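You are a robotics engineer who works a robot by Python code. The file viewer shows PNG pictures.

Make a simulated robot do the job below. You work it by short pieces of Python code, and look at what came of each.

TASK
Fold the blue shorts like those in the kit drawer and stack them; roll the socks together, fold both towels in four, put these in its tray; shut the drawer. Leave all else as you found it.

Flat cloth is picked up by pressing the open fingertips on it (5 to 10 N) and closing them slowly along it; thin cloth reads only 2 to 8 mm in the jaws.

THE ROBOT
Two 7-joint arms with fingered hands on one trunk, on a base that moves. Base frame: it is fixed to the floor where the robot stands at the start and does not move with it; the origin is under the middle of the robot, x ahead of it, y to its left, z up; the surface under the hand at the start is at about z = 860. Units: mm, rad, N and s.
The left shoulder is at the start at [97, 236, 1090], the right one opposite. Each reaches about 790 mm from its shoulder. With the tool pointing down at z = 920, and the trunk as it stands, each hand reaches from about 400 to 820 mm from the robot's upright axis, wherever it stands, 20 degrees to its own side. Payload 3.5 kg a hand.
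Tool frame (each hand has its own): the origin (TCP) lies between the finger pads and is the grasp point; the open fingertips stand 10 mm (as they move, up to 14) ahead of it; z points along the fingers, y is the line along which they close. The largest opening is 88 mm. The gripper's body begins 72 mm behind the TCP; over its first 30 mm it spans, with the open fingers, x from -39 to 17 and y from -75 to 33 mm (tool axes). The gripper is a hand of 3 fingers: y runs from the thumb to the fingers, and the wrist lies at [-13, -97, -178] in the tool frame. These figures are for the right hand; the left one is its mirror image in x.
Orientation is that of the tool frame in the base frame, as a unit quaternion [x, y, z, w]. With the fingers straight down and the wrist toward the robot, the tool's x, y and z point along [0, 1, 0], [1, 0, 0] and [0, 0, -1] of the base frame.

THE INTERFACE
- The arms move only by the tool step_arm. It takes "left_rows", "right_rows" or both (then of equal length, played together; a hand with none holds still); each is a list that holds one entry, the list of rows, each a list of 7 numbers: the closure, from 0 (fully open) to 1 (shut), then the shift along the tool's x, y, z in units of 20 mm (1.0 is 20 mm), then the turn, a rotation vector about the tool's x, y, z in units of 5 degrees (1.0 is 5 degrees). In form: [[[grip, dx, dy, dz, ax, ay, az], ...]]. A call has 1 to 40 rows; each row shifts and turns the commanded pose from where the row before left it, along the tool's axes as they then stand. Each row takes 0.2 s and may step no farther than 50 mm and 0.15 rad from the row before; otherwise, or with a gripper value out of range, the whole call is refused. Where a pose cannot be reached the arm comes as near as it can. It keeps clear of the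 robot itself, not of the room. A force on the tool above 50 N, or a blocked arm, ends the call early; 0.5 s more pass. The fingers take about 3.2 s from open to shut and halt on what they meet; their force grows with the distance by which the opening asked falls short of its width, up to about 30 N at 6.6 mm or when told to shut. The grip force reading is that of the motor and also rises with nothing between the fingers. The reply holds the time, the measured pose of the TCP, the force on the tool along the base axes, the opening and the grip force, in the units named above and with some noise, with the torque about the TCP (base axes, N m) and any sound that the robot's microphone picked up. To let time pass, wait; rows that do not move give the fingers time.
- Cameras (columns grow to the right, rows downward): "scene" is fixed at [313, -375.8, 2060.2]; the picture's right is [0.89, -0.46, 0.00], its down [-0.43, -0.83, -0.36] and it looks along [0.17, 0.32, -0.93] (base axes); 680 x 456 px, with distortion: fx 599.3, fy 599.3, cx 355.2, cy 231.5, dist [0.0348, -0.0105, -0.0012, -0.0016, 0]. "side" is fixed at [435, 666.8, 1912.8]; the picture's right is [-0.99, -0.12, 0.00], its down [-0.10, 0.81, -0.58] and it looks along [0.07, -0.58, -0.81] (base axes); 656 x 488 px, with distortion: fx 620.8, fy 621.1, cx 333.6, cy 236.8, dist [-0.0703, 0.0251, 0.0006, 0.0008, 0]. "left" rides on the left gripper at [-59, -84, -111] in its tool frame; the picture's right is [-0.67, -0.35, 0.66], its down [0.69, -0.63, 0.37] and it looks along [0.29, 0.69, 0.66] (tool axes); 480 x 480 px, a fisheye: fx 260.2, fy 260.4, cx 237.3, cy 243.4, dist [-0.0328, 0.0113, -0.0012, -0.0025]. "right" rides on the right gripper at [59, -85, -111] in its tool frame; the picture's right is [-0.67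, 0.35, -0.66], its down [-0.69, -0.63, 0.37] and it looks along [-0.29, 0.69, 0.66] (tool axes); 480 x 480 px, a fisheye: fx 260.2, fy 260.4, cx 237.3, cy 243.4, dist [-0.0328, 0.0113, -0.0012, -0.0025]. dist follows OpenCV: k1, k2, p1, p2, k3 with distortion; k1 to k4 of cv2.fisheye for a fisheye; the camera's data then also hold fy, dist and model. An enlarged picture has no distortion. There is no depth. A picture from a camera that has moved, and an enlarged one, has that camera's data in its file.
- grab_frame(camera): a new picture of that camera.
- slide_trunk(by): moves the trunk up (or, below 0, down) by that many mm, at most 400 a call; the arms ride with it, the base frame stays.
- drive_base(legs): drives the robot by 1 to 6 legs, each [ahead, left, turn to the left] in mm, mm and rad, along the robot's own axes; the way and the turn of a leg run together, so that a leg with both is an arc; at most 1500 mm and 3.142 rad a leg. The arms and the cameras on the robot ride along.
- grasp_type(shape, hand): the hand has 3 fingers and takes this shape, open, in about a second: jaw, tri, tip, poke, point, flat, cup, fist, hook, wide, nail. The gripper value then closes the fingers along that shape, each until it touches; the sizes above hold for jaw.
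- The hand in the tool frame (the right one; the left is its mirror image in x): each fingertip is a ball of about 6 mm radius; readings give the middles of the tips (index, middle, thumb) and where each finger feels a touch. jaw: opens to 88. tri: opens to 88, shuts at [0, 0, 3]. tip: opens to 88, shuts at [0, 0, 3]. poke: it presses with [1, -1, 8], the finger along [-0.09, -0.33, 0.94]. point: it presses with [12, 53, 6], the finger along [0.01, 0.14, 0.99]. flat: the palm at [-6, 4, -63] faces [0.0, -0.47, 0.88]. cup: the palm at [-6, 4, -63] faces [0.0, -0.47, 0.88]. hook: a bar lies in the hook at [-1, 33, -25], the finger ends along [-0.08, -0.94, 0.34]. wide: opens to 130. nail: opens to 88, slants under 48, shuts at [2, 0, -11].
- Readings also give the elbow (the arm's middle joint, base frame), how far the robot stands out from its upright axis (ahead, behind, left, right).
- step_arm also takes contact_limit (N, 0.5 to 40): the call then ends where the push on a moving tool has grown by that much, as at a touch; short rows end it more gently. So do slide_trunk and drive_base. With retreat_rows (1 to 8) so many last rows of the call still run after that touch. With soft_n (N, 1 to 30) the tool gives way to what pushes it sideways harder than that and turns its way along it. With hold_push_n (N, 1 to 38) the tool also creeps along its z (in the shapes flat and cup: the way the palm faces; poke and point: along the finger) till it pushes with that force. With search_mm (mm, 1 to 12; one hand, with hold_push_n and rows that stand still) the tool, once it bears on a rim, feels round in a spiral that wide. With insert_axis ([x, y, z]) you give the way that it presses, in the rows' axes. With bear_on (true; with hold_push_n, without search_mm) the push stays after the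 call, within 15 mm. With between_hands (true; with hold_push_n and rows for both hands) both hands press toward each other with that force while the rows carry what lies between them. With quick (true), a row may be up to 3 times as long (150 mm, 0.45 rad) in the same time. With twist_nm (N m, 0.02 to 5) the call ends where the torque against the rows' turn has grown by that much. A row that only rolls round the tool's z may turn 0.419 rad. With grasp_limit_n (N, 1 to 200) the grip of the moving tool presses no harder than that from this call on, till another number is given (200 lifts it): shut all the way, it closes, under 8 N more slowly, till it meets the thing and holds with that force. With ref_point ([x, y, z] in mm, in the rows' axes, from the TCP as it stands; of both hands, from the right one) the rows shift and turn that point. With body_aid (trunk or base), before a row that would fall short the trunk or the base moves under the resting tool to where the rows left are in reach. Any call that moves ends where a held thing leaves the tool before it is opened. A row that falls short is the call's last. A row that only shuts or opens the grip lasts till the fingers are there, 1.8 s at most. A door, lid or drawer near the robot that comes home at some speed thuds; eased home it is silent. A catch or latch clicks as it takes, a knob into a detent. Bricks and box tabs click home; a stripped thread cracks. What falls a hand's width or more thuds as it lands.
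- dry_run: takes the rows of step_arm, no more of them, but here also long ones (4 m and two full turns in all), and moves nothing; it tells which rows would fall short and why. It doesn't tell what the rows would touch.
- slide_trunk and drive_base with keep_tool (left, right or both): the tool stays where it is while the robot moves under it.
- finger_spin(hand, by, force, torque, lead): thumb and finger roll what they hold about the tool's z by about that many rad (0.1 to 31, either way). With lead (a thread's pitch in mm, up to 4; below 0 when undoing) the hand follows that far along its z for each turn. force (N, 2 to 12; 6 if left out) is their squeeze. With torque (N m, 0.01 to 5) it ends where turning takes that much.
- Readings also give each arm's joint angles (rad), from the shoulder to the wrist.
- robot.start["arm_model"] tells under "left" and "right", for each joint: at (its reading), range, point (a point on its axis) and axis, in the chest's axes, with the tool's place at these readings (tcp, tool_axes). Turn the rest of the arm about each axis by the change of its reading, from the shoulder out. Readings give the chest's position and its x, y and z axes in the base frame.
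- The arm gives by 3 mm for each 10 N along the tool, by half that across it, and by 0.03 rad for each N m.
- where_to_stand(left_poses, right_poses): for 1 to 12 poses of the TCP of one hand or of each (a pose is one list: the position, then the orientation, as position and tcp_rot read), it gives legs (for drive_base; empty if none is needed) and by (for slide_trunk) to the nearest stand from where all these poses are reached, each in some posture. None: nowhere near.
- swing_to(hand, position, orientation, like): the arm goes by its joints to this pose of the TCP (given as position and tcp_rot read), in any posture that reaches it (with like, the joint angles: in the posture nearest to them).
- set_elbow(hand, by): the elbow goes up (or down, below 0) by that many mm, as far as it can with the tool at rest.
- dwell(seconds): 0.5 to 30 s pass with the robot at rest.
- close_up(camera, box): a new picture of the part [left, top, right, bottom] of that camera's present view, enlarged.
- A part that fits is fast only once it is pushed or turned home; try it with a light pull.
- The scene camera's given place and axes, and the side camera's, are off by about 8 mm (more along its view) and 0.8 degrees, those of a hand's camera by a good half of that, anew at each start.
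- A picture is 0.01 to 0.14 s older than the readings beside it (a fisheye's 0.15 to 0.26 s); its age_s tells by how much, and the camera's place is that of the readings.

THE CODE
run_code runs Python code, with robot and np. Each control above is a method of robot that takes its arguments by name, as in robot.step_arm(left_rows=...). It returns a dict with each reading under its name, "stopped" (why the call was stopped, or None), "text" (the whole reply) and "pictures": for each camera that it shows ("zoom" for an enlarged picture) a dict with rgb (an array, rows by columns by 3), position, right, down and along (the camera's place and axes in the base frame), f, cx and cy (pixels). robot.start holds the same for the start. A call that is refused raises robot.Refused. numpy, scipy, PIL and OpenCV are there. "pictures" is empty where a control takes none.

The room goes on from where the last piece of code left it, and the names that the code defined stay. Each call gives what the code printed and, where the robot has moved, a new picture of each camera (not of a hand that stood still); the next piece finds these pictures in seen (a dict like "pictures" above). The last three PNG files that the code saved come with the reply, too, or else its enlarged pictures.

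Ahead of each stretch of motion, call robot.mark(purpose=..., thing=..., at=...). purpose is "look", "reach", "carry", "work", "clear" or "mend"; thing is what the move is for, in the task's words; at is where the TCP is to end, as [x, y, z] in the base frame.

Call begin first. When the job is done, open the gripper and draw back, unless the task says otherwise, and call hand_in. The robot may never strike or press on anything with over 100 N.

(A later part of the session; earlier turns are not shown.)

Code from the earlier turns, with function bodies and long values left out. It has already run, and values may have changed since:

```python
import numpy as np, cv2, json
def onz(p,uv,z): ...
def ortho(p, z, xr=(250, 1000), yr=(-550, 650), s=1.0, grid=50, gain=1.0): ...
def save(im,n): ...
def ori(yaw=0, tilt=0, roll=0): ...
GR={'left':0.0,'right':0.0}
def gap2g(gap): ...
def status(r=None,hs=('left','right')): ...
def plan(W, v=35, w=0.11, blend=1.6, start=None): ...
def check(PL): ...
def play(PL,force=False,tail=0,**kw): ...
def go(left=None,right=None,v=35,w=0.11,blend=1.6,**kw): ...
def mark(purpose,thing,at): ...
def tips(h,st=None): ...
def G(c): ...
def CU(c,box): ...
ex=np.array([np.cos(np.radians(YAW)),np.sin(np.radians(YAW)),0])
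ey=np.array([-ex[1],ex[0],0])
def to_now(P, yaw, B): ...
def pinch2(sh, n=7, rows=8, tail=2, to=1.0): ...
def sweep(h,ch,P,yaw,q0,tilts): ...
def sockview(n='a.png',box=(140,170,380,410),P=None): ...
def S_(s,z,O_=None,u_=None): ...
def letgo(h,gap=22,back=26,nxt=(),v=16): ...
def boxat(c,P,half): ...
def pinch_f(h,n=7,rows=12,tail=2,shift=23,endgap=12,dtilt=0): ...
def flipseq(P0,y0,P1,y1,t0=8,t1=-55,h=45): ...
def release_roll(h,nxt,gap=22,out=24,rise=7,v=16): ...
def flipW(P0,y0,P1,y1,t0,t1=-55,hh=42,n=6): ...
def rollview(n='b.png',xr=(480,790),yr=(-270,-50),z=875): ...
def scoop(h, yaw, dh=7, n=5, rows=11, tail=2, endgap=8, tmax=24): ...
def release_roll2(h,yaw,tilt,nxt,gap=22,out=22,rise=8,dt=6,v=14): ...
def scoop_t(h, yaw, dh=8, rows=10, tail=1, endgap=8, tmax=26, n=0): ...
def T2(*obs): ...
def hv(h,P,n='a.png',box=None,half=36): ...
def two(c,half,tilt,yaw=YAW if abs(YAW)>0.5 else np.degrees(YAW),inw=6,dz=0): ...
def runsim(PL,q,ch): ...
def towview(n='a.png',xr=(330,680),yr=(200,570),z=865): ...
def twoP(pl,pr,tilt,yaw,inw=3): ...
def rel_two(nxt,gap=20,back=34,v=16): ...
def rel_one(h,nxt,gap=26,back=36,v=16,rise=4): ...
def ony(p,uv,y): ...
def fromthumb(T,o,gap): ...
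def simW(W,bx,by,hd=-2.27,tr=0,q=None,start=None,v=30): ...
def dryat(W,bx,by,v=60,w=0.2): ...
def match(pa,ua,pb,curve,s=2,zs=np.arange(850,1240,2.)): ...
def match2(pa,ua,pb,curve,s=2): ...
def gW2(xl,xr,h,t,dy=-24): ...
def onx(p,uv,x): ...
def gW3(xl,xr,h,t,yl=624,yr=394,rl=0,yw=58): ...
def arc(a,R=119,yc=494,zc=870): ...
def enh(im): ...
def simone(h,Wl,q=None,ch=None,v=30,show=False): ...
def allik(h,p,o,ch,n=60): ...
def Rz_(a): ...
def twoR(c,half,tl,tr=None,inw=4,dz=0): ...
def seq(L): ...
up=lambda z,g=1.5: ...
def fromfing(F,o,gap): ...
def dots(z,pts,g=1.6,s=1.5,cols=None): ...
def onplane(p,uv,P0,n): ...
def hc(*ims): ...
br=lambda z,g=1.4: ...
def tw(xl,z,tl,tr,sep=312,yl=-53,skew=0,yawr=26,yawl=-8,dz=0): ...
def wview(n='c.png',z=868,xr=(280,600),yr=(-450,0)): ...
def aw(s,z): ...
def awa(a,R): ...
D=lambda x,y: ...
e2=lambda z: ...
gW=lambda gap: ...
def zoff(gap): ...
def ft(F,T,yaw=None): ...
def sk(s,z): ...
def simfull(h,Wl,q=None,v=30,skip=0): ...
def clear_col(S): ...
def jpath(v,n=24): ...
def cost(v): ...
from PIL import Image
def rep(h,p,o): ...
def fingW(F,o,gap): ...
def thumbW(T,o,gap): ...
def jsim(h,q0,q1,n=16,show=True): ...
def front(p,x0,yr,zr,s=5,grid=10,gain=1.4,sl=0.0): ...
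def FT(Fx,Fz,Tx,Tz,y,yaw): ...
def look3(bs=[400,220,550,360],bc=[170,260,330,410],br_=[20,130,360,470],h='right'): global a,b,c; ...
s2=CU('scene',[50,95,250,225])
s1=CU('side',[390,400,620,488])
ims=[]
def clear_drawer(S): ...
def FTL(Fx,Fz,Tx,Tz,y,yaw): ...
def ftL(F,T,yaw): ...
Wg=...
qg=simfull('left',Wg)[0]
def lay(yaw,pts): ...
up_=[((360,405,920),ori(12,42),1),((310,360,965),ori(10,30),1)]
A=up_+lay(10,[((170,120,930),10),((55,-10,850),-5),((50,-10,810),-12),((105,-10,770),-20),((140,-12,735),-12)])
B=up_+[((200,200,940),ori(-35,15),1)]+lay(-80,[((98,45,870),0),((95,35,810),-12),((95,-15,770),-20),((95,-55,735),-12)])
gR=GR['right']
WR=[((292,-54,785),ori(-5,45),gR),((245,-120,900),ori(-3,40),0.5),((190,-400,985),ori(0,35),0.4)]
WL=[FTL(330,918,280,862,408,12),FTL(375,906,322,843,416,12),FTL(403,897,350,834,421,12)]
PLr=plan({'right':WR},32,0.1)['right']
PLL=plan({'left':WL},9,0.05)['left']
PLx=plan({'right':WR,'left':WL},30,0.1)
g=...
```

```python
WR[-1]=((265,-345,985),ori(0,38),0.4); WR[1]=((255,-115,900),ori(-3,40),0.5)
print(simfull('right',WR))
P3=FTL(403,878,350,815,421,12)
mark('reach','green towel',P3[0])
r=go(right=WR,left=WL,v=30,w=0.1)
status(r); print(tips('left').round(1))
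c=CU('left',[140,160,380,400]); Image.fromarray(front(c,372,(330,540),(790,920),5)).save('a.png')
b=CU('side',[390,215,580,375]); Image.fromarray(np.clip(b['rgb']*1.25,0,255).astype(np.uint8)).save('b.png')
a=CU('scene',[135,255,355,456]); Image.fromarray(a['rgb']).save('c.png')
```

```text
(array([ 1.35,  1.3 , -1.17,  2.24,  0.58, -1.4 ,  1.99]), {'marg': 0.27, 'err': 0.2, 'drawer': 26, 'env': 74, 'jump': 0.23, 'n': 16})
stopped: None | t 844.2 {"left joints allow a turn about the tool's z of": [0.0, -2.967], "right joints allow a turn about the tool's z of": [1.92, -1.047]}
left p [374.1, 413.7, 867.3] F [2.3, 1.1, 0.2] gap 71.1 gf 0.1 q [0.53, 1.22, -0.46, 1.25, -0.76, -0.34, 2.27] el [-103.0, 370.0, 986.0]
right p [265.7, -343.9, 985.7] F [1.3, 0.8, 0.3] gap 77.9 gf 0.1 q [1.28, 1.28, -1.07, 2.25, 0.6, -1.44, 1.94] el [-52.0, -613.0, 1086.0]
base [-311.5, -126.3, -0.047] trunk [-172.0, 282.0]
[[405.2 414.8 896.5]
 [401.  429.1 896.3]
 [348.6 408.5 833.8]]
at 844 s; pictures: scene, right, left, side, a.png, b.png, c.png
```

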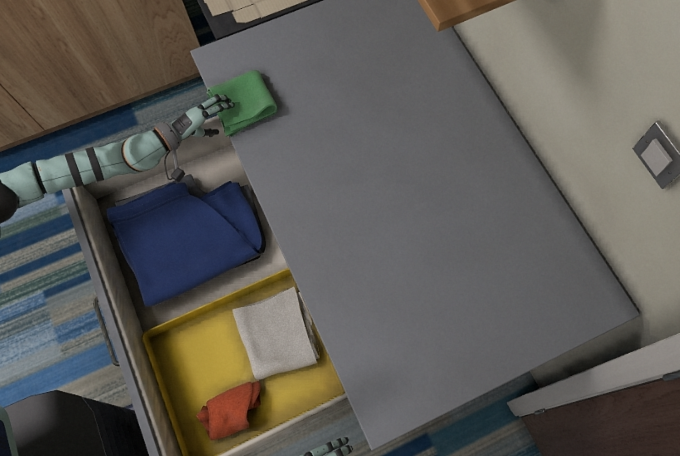

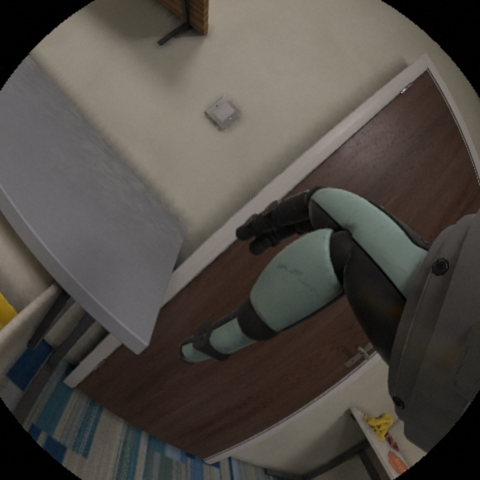

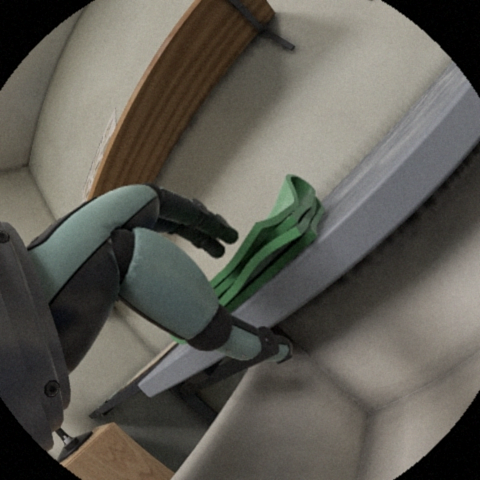

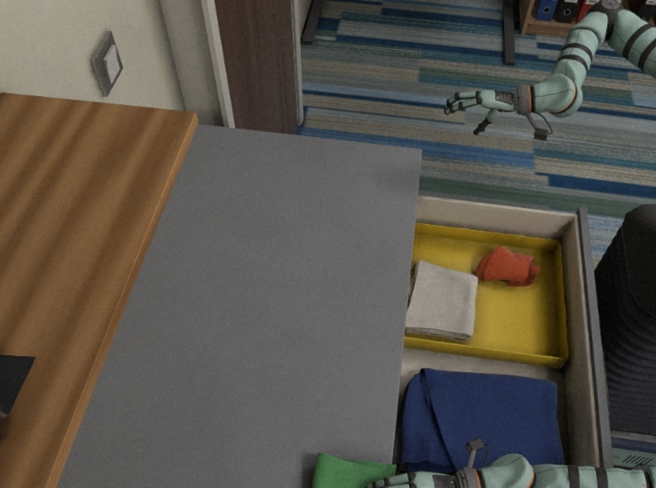

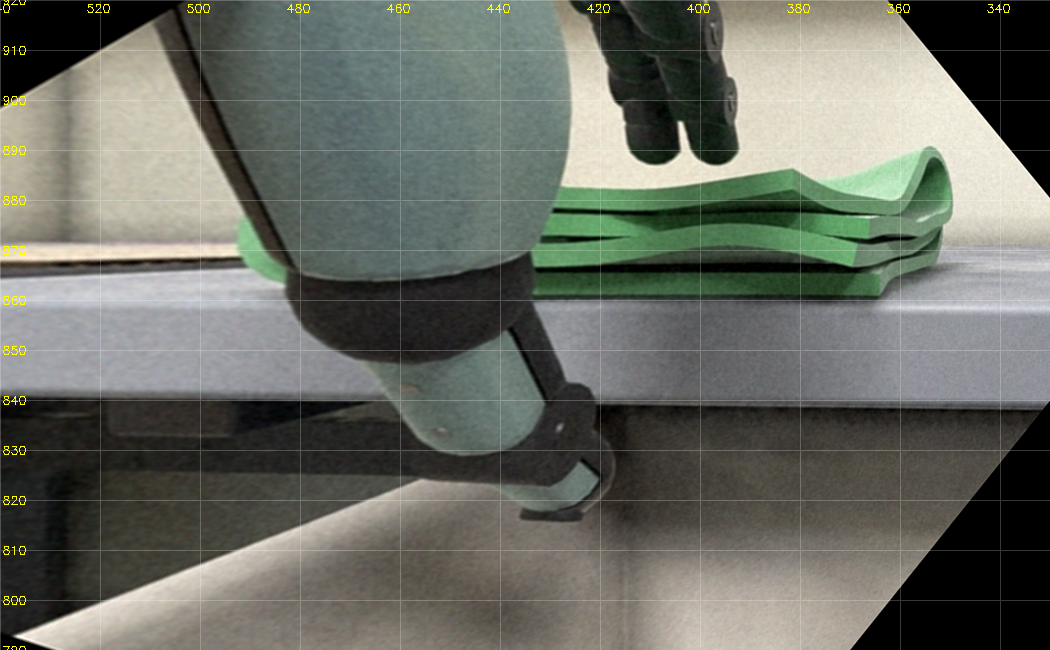

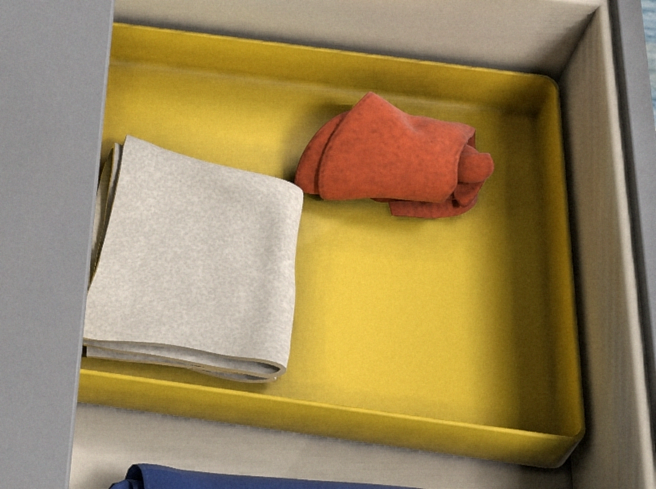

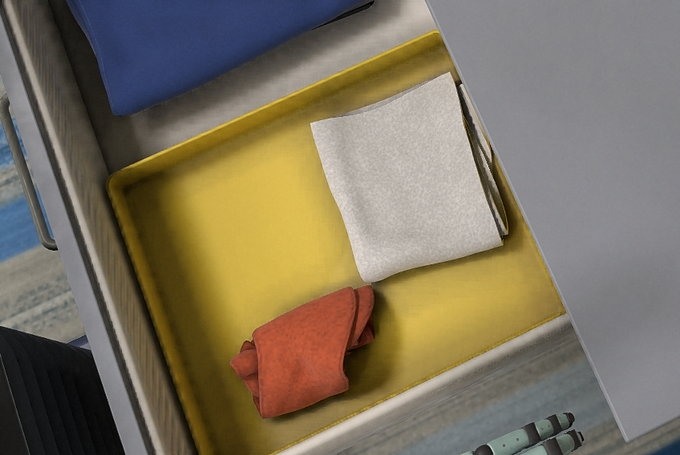

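```python
P3=FTL(403,876.5,350,813.5,421,12)
r=go(left=[P3],v=4,contact_limit=5,grasp_limit_n=13)
status(r,('left',)); tp=tips('left'); print(tp.round(1))
F0=tp[:2].mean(0);T0=tp[2]; zf=max(876.3,F0[2]-0.8)
if r['left_ft_force'][2]>1.5 or r['stopped']:
    PL=[FTL(F0[0]+(376-F0[0])*s,zf,T0[0]+(347-T0[0])*s,T0[2]+(836-T0[2])*s,F0[1]-3*s,12) for s in (0.1,0.28,0.48,0.68,0.87,1.0)]
    mark('work','green towel',PL[-1][0])
    r=play({'left':PL})
    status(r,('left',)); print(tips('left').round(1))
c=CU('left',[140,160,380,400]); Image.fromarray(front(c,348,(330,540),(790,920),5)).save('a.png')
a=CU('scene',[180,55,300,150]); Image.fromarray(ortho(a,876,(310,510),(330,540),4,20,1.3)).save('b.png')
```

```text
STOP stopped in row 7 (left hand): the force on the tool changed by as much as was asked; the commanded pose now lies on the row's line, as far along as the tool got
stopped: stopped in row 7 (left hand): the force on the tool changed by as much as was asked; the commanded pose now lies on the row's line, as far along as the tool got | t 846.6 {"left joints allow a turn about the tool's z of": [0.0, -2.967], 'stopped in row 7 (left hand)': "the force on the tool changed by as much as was asked; the commanded pose now lies on the row's line, as far along as the tool got"}
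left p [374.7, 413.5, 848.9] F [4.3, 0.2, 3.9] gap 69.4 gf 0.1 q [0.52, 1.15, -0.41, 1.2, -0.88, -0.33, 2.3] el [-102.0, 361.0, 967.0]
base [-311.5, -126.3, -0.047] trunk [-173.0, 282.0]
[[404.8 415.2 879.1]
 [401.5 428.9 879. ]
 [349.4 408.1 815.3]]
stopped: None | t 848.3 {"left joints allow a turn about the tool's z of": [0.0, -3.491]}
left p [359.2, 415.1, 857.6] F [4.6, -0.9, 1.7] gap 45.9 gf 0.6 q [0.41, 1.08, -0.24, 1.25, -1.18, -0.33, 2.48] el [-122.0, 358.0, 945.0]
base [-311.5, -126.3, -0.047] trunk [-173.0, 282.0]
[[378.6 414.3 879.4]
 [377.7 428.5 880.7]
 [345.1 413.3 833.1]]
at 849 s; pictures: scene, left, side, a.png, b.png
```

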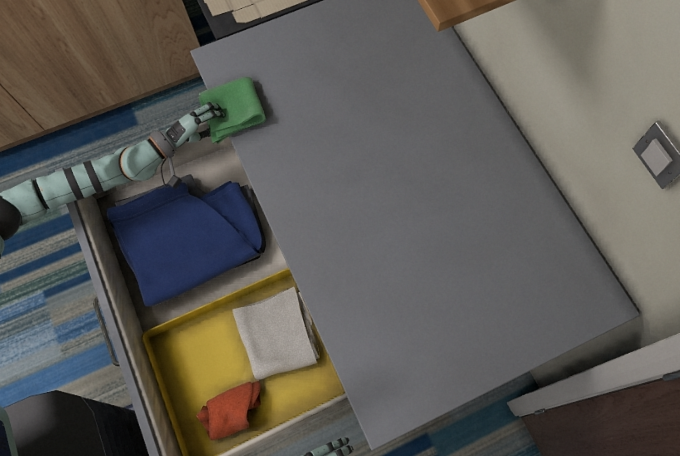

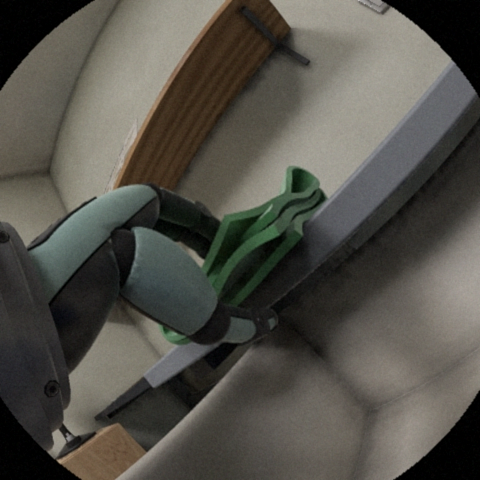

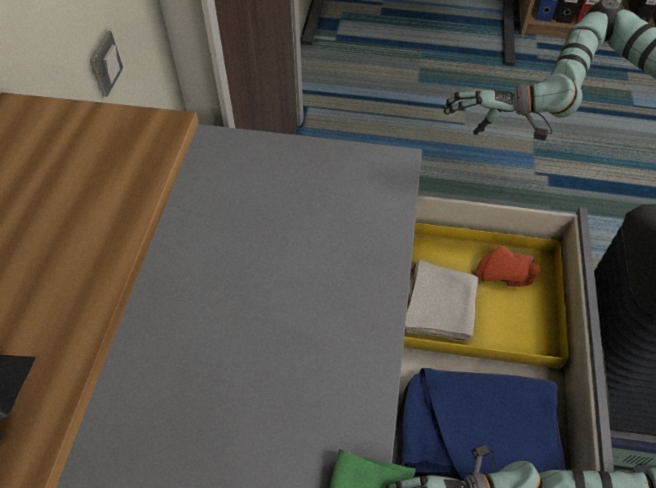

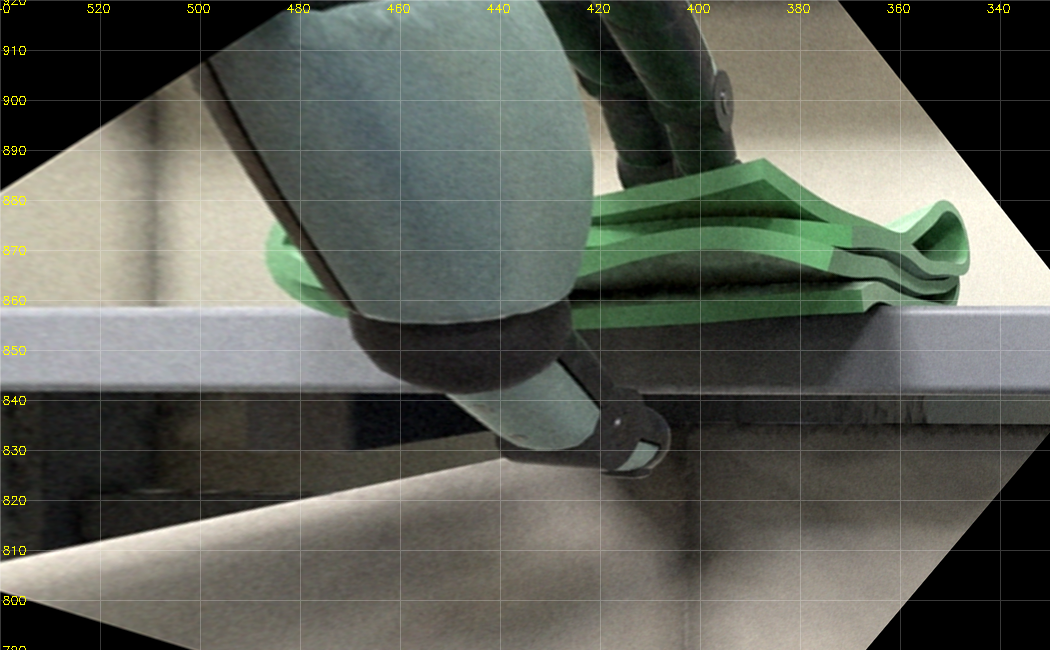

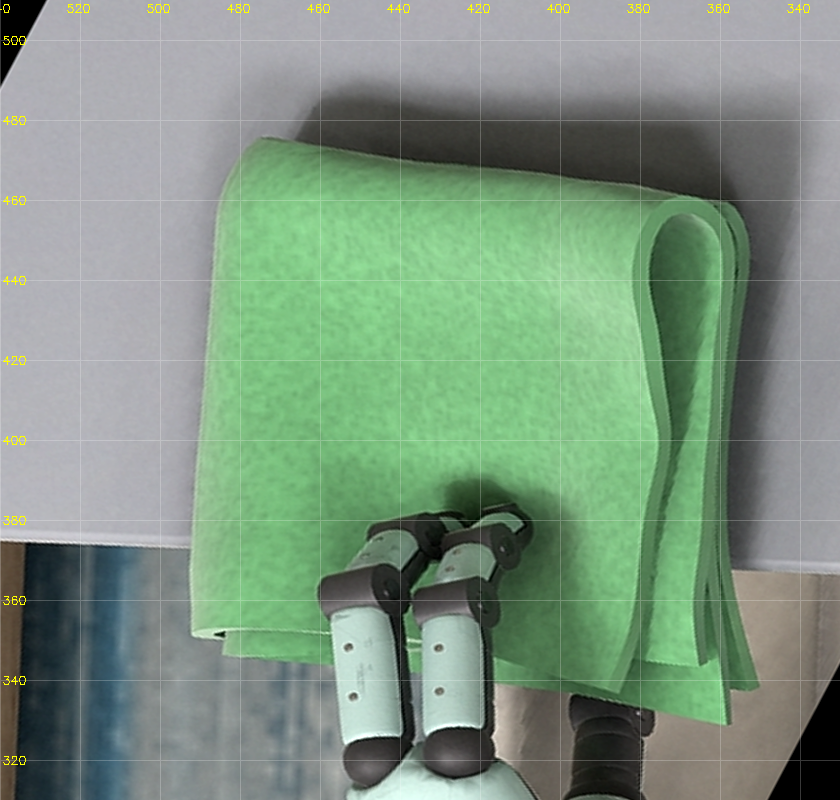

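```python
yF=420
PL=[FTL(377,878.5,Tx,Tz,yF,12) for Tx,Tz in ((349,837),(353,842),(357,849))]+[FTL(377,879.5,359.5,856,yF,12),FTL(377.5,881.5,361.5,863,yF,12),FTL(378,883.5,363.5,868,yF,12)]
for p,o,g in PL: print(p.round(1),round(np.degrees(np.arcsin(o.apply([0,1,0])[2]))),round(g,2))
print(simfull('left',PL))
p,o,g=PL[-1]; PL+=[(p,o,0.96),(p,o,1.0),(p,o,1.0)]
mark('reach','green towel',p)
r=play({'left':PL},grasp_limit_n=13)
status(r,('left',)); print(tips('left').round(1))
c=CU('left',[130,150,370,390]); Image.fromarray(c['rgb']).resize((900,900),Image.LANCZOS).save('c.png')
a=CU('scene',[180,55,300,150]); Image.fromarray(a['rgb']).save('b.png')
```

```text
[361.2 415.6 859.2] 55 0.56
[363.2 416.  861.6] 56 0.64
[365.2 416.5 865.2] 55 0.73
[366.5 416.7 869.3] 53 0.8
[367.9 416.9 873.9] 49 0.86
[369.2 417.1 877.5] 46 0.89
(array([ 0.56,  1.28, -0.51,  1.27, -0.53, -0.33,  2.11]), {'marg': 0.49, 'err': 0.3, 'drawer': 16, 'env': 58, 'jump': 0.33, 'n': 4})
stopped: None | t 852.1 {'left_mean force': [2.38, 1.49, 0.49], 'right_mean force': [1.08, 1.05, 0.7], "left joints allow a turn about the tool's z of": [1.571, -2.793]}
left p [370.6, 417.1, 877.5] F [0.9, 1.2, 1.3] gap 10.2 gf 13.7 q [0.56, 1.3, -0.52, 1.29, -0.52, -0.35, 2.13] el [-103.0, 377.0, 1007.0]
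base [-311.5, -126.3, -0.047] trunk [-173.0, 282.0]
[[379.5 414.2 881.8]
 [377.5 427.1 882.9]
 [364.4 414.9 868.8]]
at 852 s; pictures: scene, left, side, c.png, b.png
```

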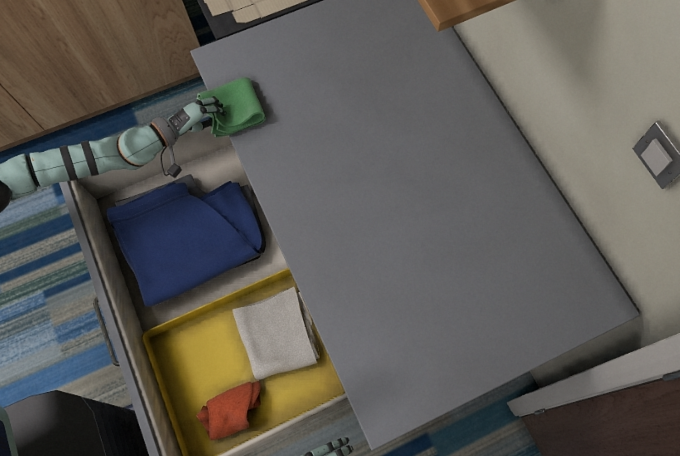

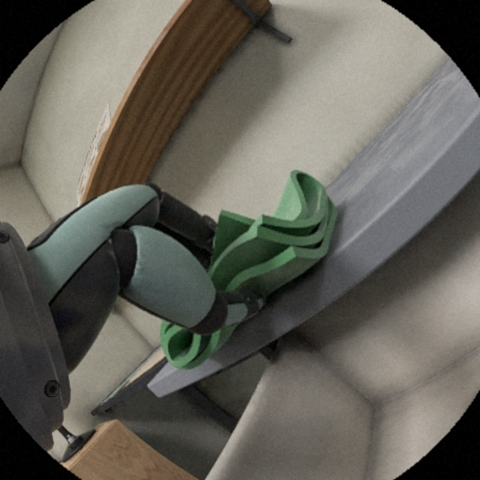

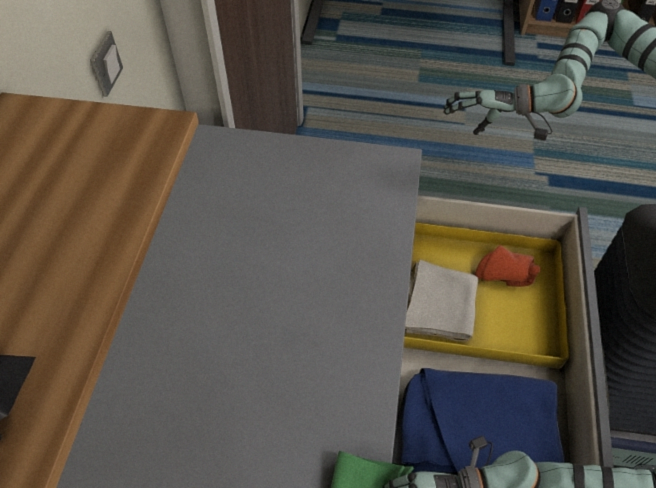

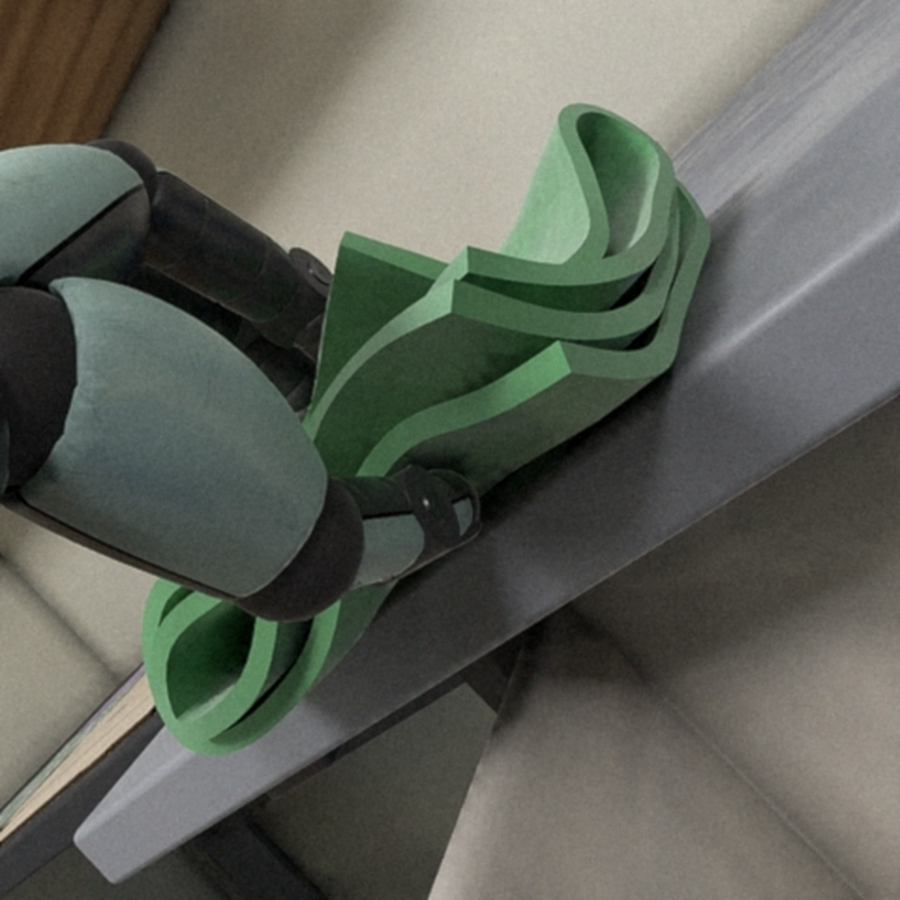

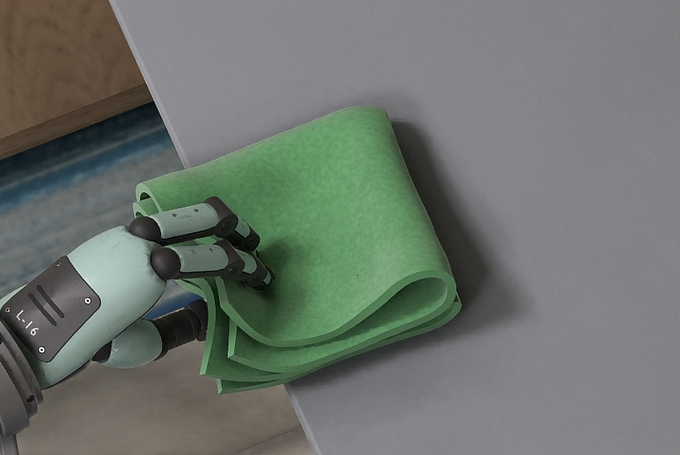

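```python
W=[((360,410,918),ori(11,43),1),((325,372,962),ori(4,33),1),((205,205,940),ori(-36,14),1),((108,45,885),ori(-70,2),1),((98,20,832),ori(-75,-5),1)]
W2=[((97,15,800),ori(-75,-13),1),((96,-25,768),ori(-75,-20),1),((95,-62,735),ori(-75,-12),1)]
print(simfull('left',W),simfull('left',W+W2)); print(check(plan({'left':W+W2},30)))
mark('carry','green towel',W2[-1][0])
r=go(left=W,v=26,w=0.09)
status(r,('left',)); print(tips('left').round(1))
look3([440,235,590,375],[135,270,295,420],[120,130,460,470],'left')
```

```text
(array([ 1.66,  1.39, -1.77,  2.25,  1.66, -0.63,  0.07]), {'marg': 0.23, 'err': 0.2, 'drawer': 62, 'env': 74, 'jump': 0.5, 'n': 25}) (array([ 1.55,  0.93, -1.79,  2.03,  1.27, -0.74,  0.57]), {'marg': 0.23, 'err': 0.3, 'drawer': 20, 'env': 74, 'jump': 0.49, 'n': 31})
['every row is in reach']
stopped: None | t 857.5 {"left joints allow a turn about the tool's z of": [4.538, 0.0]}
left p [96.5, 20.3, 831.5] F [0.4, 1.9, 0.8] gap 4.4 gf 13.0 q [1.61, 1.41, -1.7, 2.27, 1.66, -0.66, 0.09] el [-21.0, 339.0, 1144.0]
base [-311.5, -126.3, -0.047] trunk [-173.0, 282.0]
[[ 93.6  12.7 828.4]
 [106.4  16.8 828. ]
 [ 88.4  31.6 829.5]]
at 858 s; pictures: scene, left, side, c.png, b.png, a.png
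```

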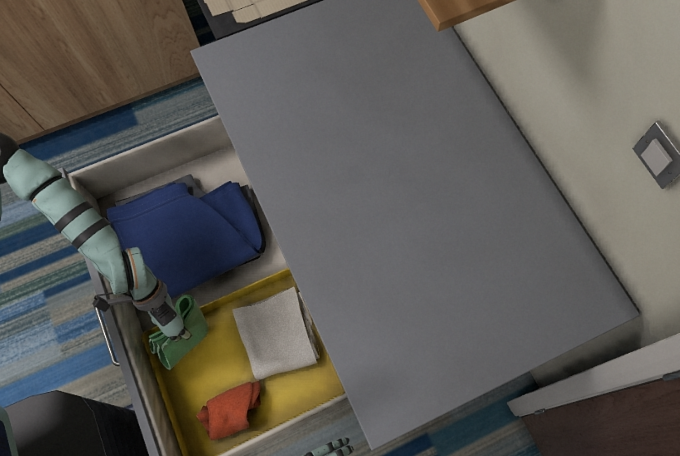

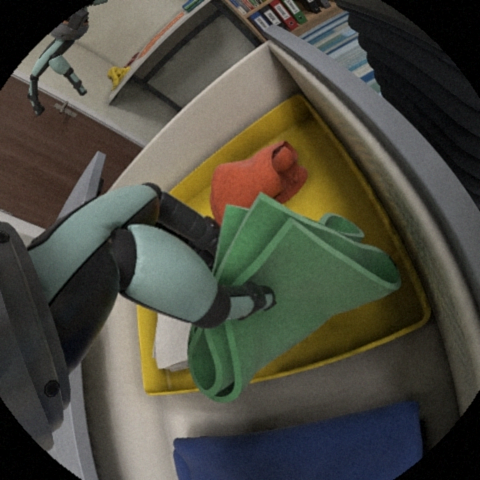

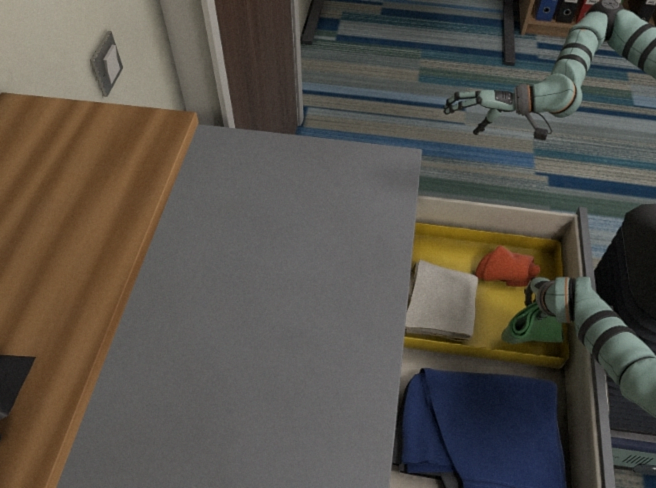

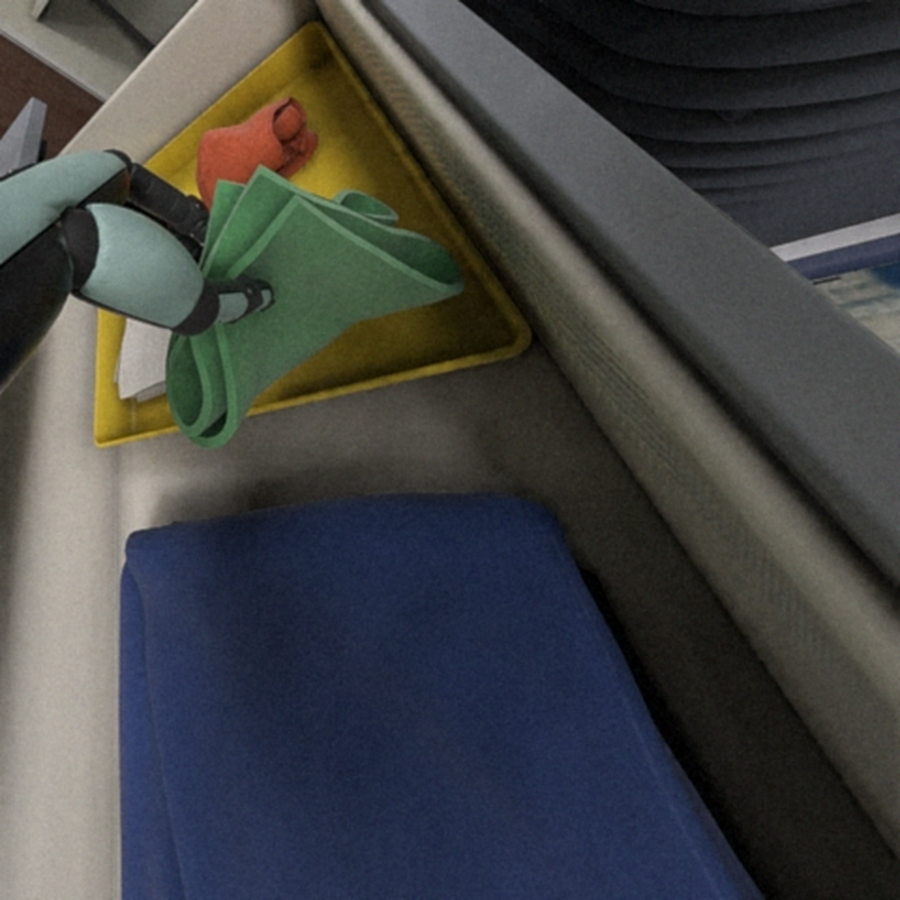

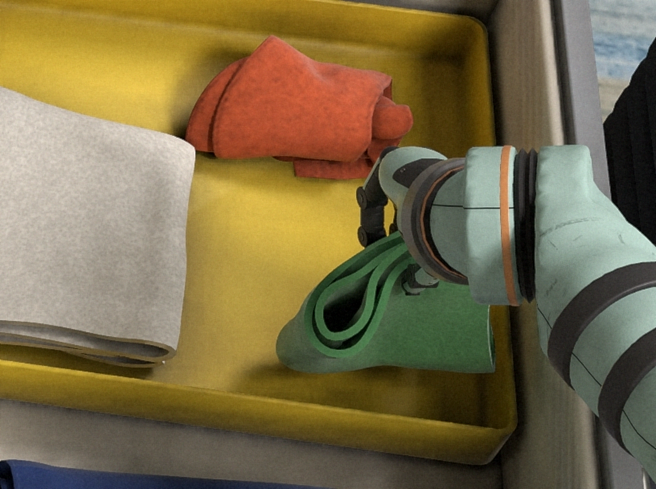

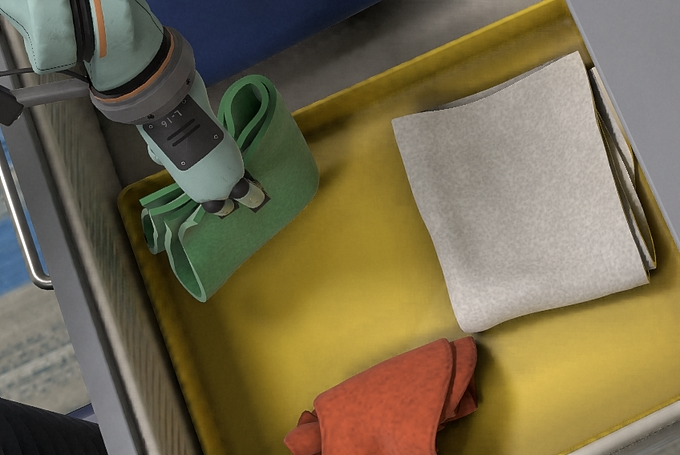

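```python
sc=900/c['rgb'].shape[0]
print(T2((b,(493,372),1),(c,(463,288),sc)), onz(b,(280,355),735), onz(a,(318,185),735), onz(a,(203,300),745))
W2=[((103,21,806),ori(-76,-12),1),((104,-14,772),ori(-76,-21),1),((104,-50,748),ori(-76,-19),1),((104,-66,731),ori(-76,-14),1)]
print(simfull('left',W2))
r=go(left=W2,v=11,w=0.08)
status(r,('left',)); print(tips('left').round(1))
look3([440,235,590,375],[135,270,295,420],[120,130,460,470],'left')
```

```text
(array([ 22.4,  45.6, 758.8]), [1.1, 1.1]) [143.2152865   35.62131387 735.        ] [138.10974563  14.13878578 735.        ] [ 35.29633533 -26.77121167 745.        ]
(array([ 1.52,  0.89, -1.75,  1.97,  1.36, -0.8 ,  0.49]), {'marg': 0.26, 'err': 0.1, 'drawer': 26, 'env': 189, 'jump': 0.12, 'n': 8})
stopped: None | t 862.9 {"left joints allow a turn about the tool's z of": [4.538, -1.571]}
left p [104.7, -65.0, 730.6] F [0.0, 1.4, 1.1] gap 3.4 gf 13.0 q [1.53, 0.9, -1.75, 1.99, 1.36, -0.81, 0.51] el [67.0, 233.0, 1073.0]
base [-311.5, -126.3, -0.047] trunk [-173.0, 282.0]
[[104.8 -71.5 725. ]
 [115.7 -67.1 725.5]
 [ 97.5 -53.6 730.7]]
at 863 s; pictures: scene, left, side, c.png, b.png, a.png
```

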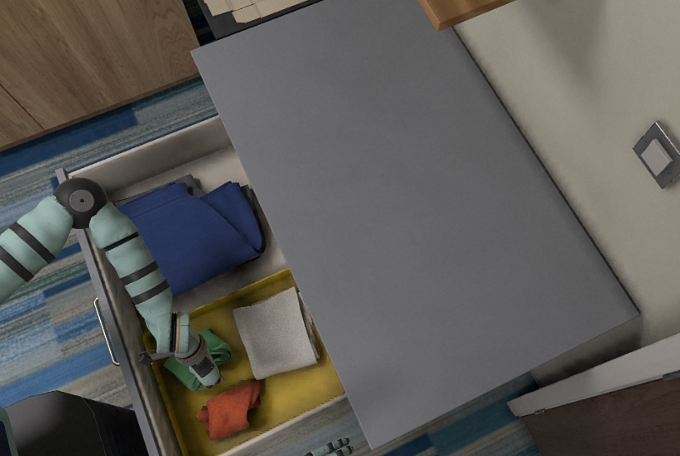

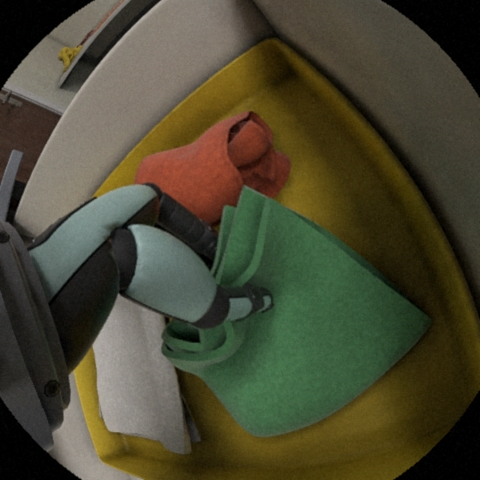

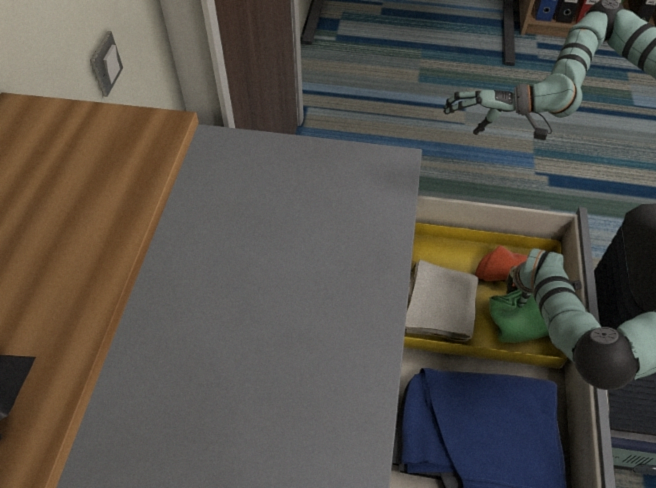

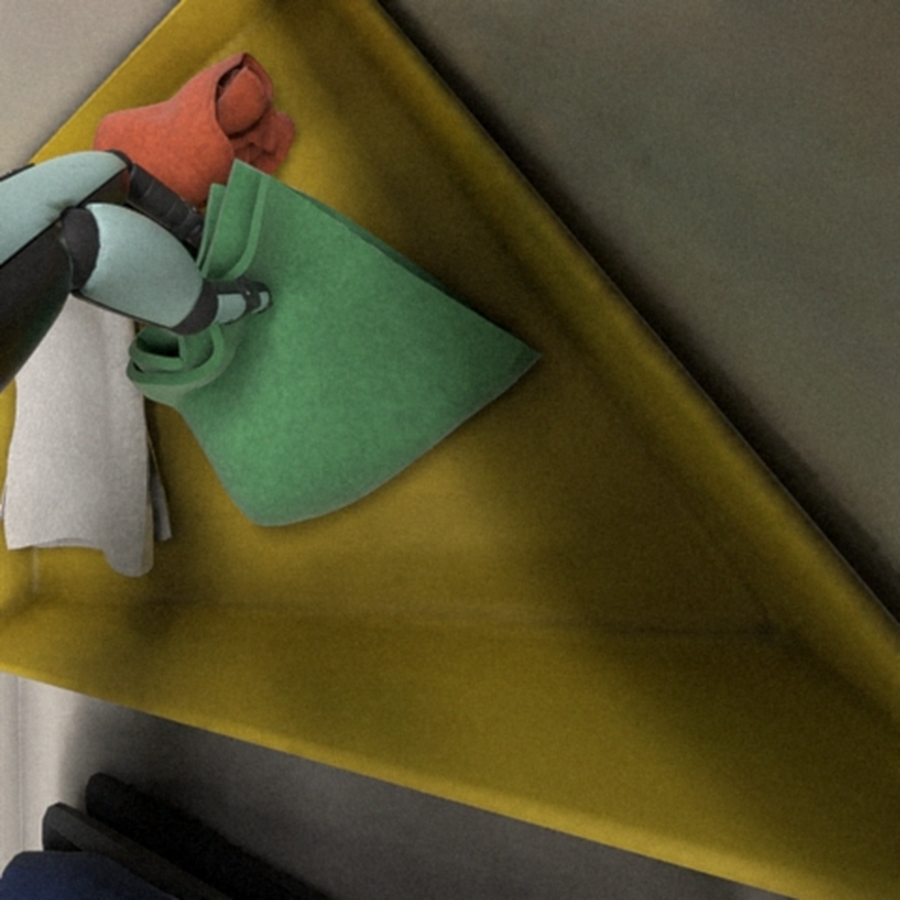

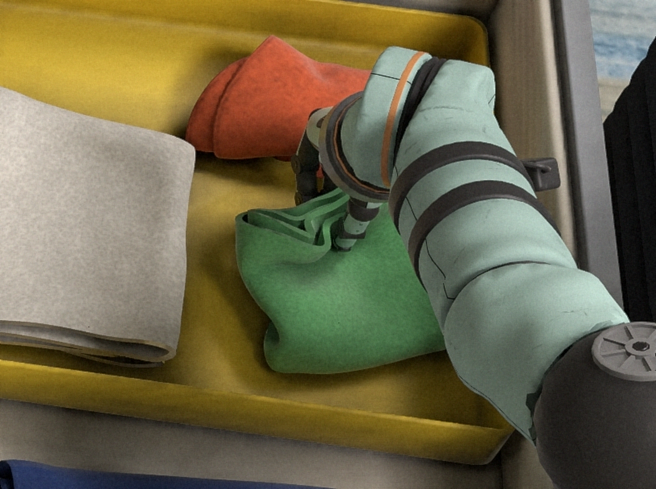

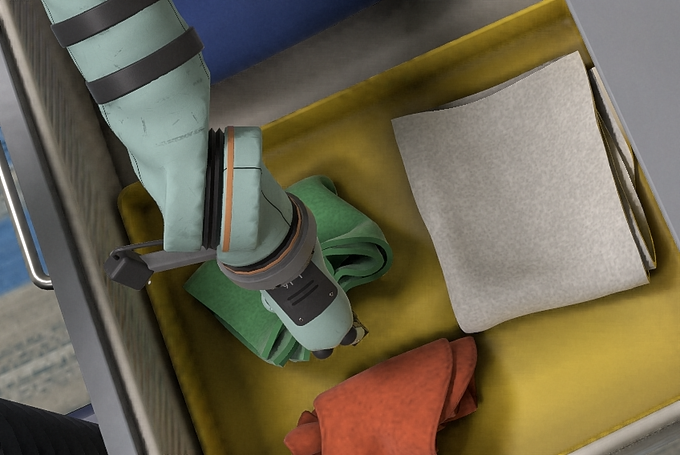

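```python
g=G('left')
save(hc(ortho(g,712,(-10,210),(-170,80),2.4,25,1.4),ortho(b,712,(-10,210),(-170,80),2.4,25,1.3),ortho(a,712,(-10,210),(-170,80),2.4,25,1.3)),'a.png')
print(g['position'])
```

```text
[ 39.66928671 -25.88955498 854.55902336]
at 863 s; pictures: a.png
```

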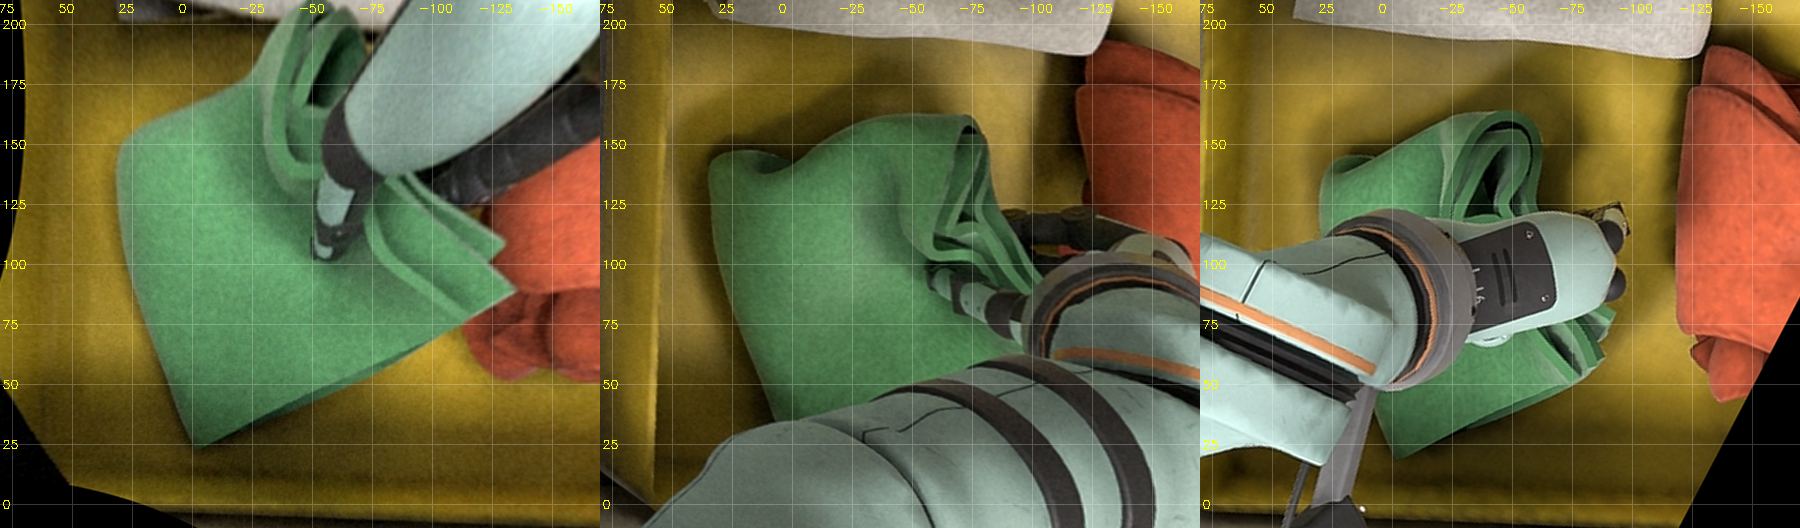

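```python
yw=-94; u=np.array([np.cos(np.radians(yw)),np.sin(np.radians(yw)),0]); C0=np.array([97,-63,730.])
PL1=plan({'left':[(C0,ori(yw,-13),1)]},v=6,w=0.08)['left']
KF=[(14,-4,-10,-1),(21,-2,-9.5,-1),(28,2,-8.5,-1),(34,7,-7,-1),(39,13,-4.5,-1.5),(43,19,-0.5,-2),(47,24,4.5,-2.5),(50,27,10,-3)]
Wk=[ftL(C0+u*f+[0,0,fz],C0+u*t+[0,0,tz],yw) for f,fz,t,tz in KF]
PL2=plan({'left':Wk},v=7,w=0.10,blend=0.8,start={'left':PL1[-1]})['left']
print(len(PL1),len(PL2),[round(g,2) for _,_,g in PL2]); print(simfull('left',[PL1[-1]]+Wk),check({'left':PL1+PL2}))
r=play({'left':PL1})
mark('clear','green towel',PL2[-1][0])
r=play({'left':PL2},contact_limit=10)
status(r,('left',)); print(tips('left').round(1))
look3([440,235,590,375],[135,270,295,420],[120,130,460,470],'left')
```

```text
6 11 [0.86, 0.79, 0.72, 0.72, 0.66, 0.62, 0.59, 0.59, 0.57, 0.57, 0.57]
(array([ 0.72,  0.92, -1.  ,  1.74,  2.6 , -0.75, -1.46]), {'marg': 0.26, 'err': 0.2, 'drawer': 8, 'env': 181, 'jump': 0.17, 'n': 17}) ['every row is in reach']
stopped: None | t 867.5 {"left joints allow a turn about the tool's z of": [6.283, -1.745]}
left p [93.8, -91.3, 743.0] F [1.2, -0.5, 1.7] gap 37.7 gf 0.1 q [0.68, 0.9, -0.95, 1.76, 2.53, -0.76, -1.41] el [-60.0, 302.0, 915.0]
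base [-311.5, -126.3, -0.047] trunk [-173.0, 282.0]
[[  87.8 -113.2  755.7]
 [ 100.9 -114.   755.5]
 [  95.   -72.9  726.3]]
at 868 s; pictures: scene, left, side, c.png, b.png, a.png
```

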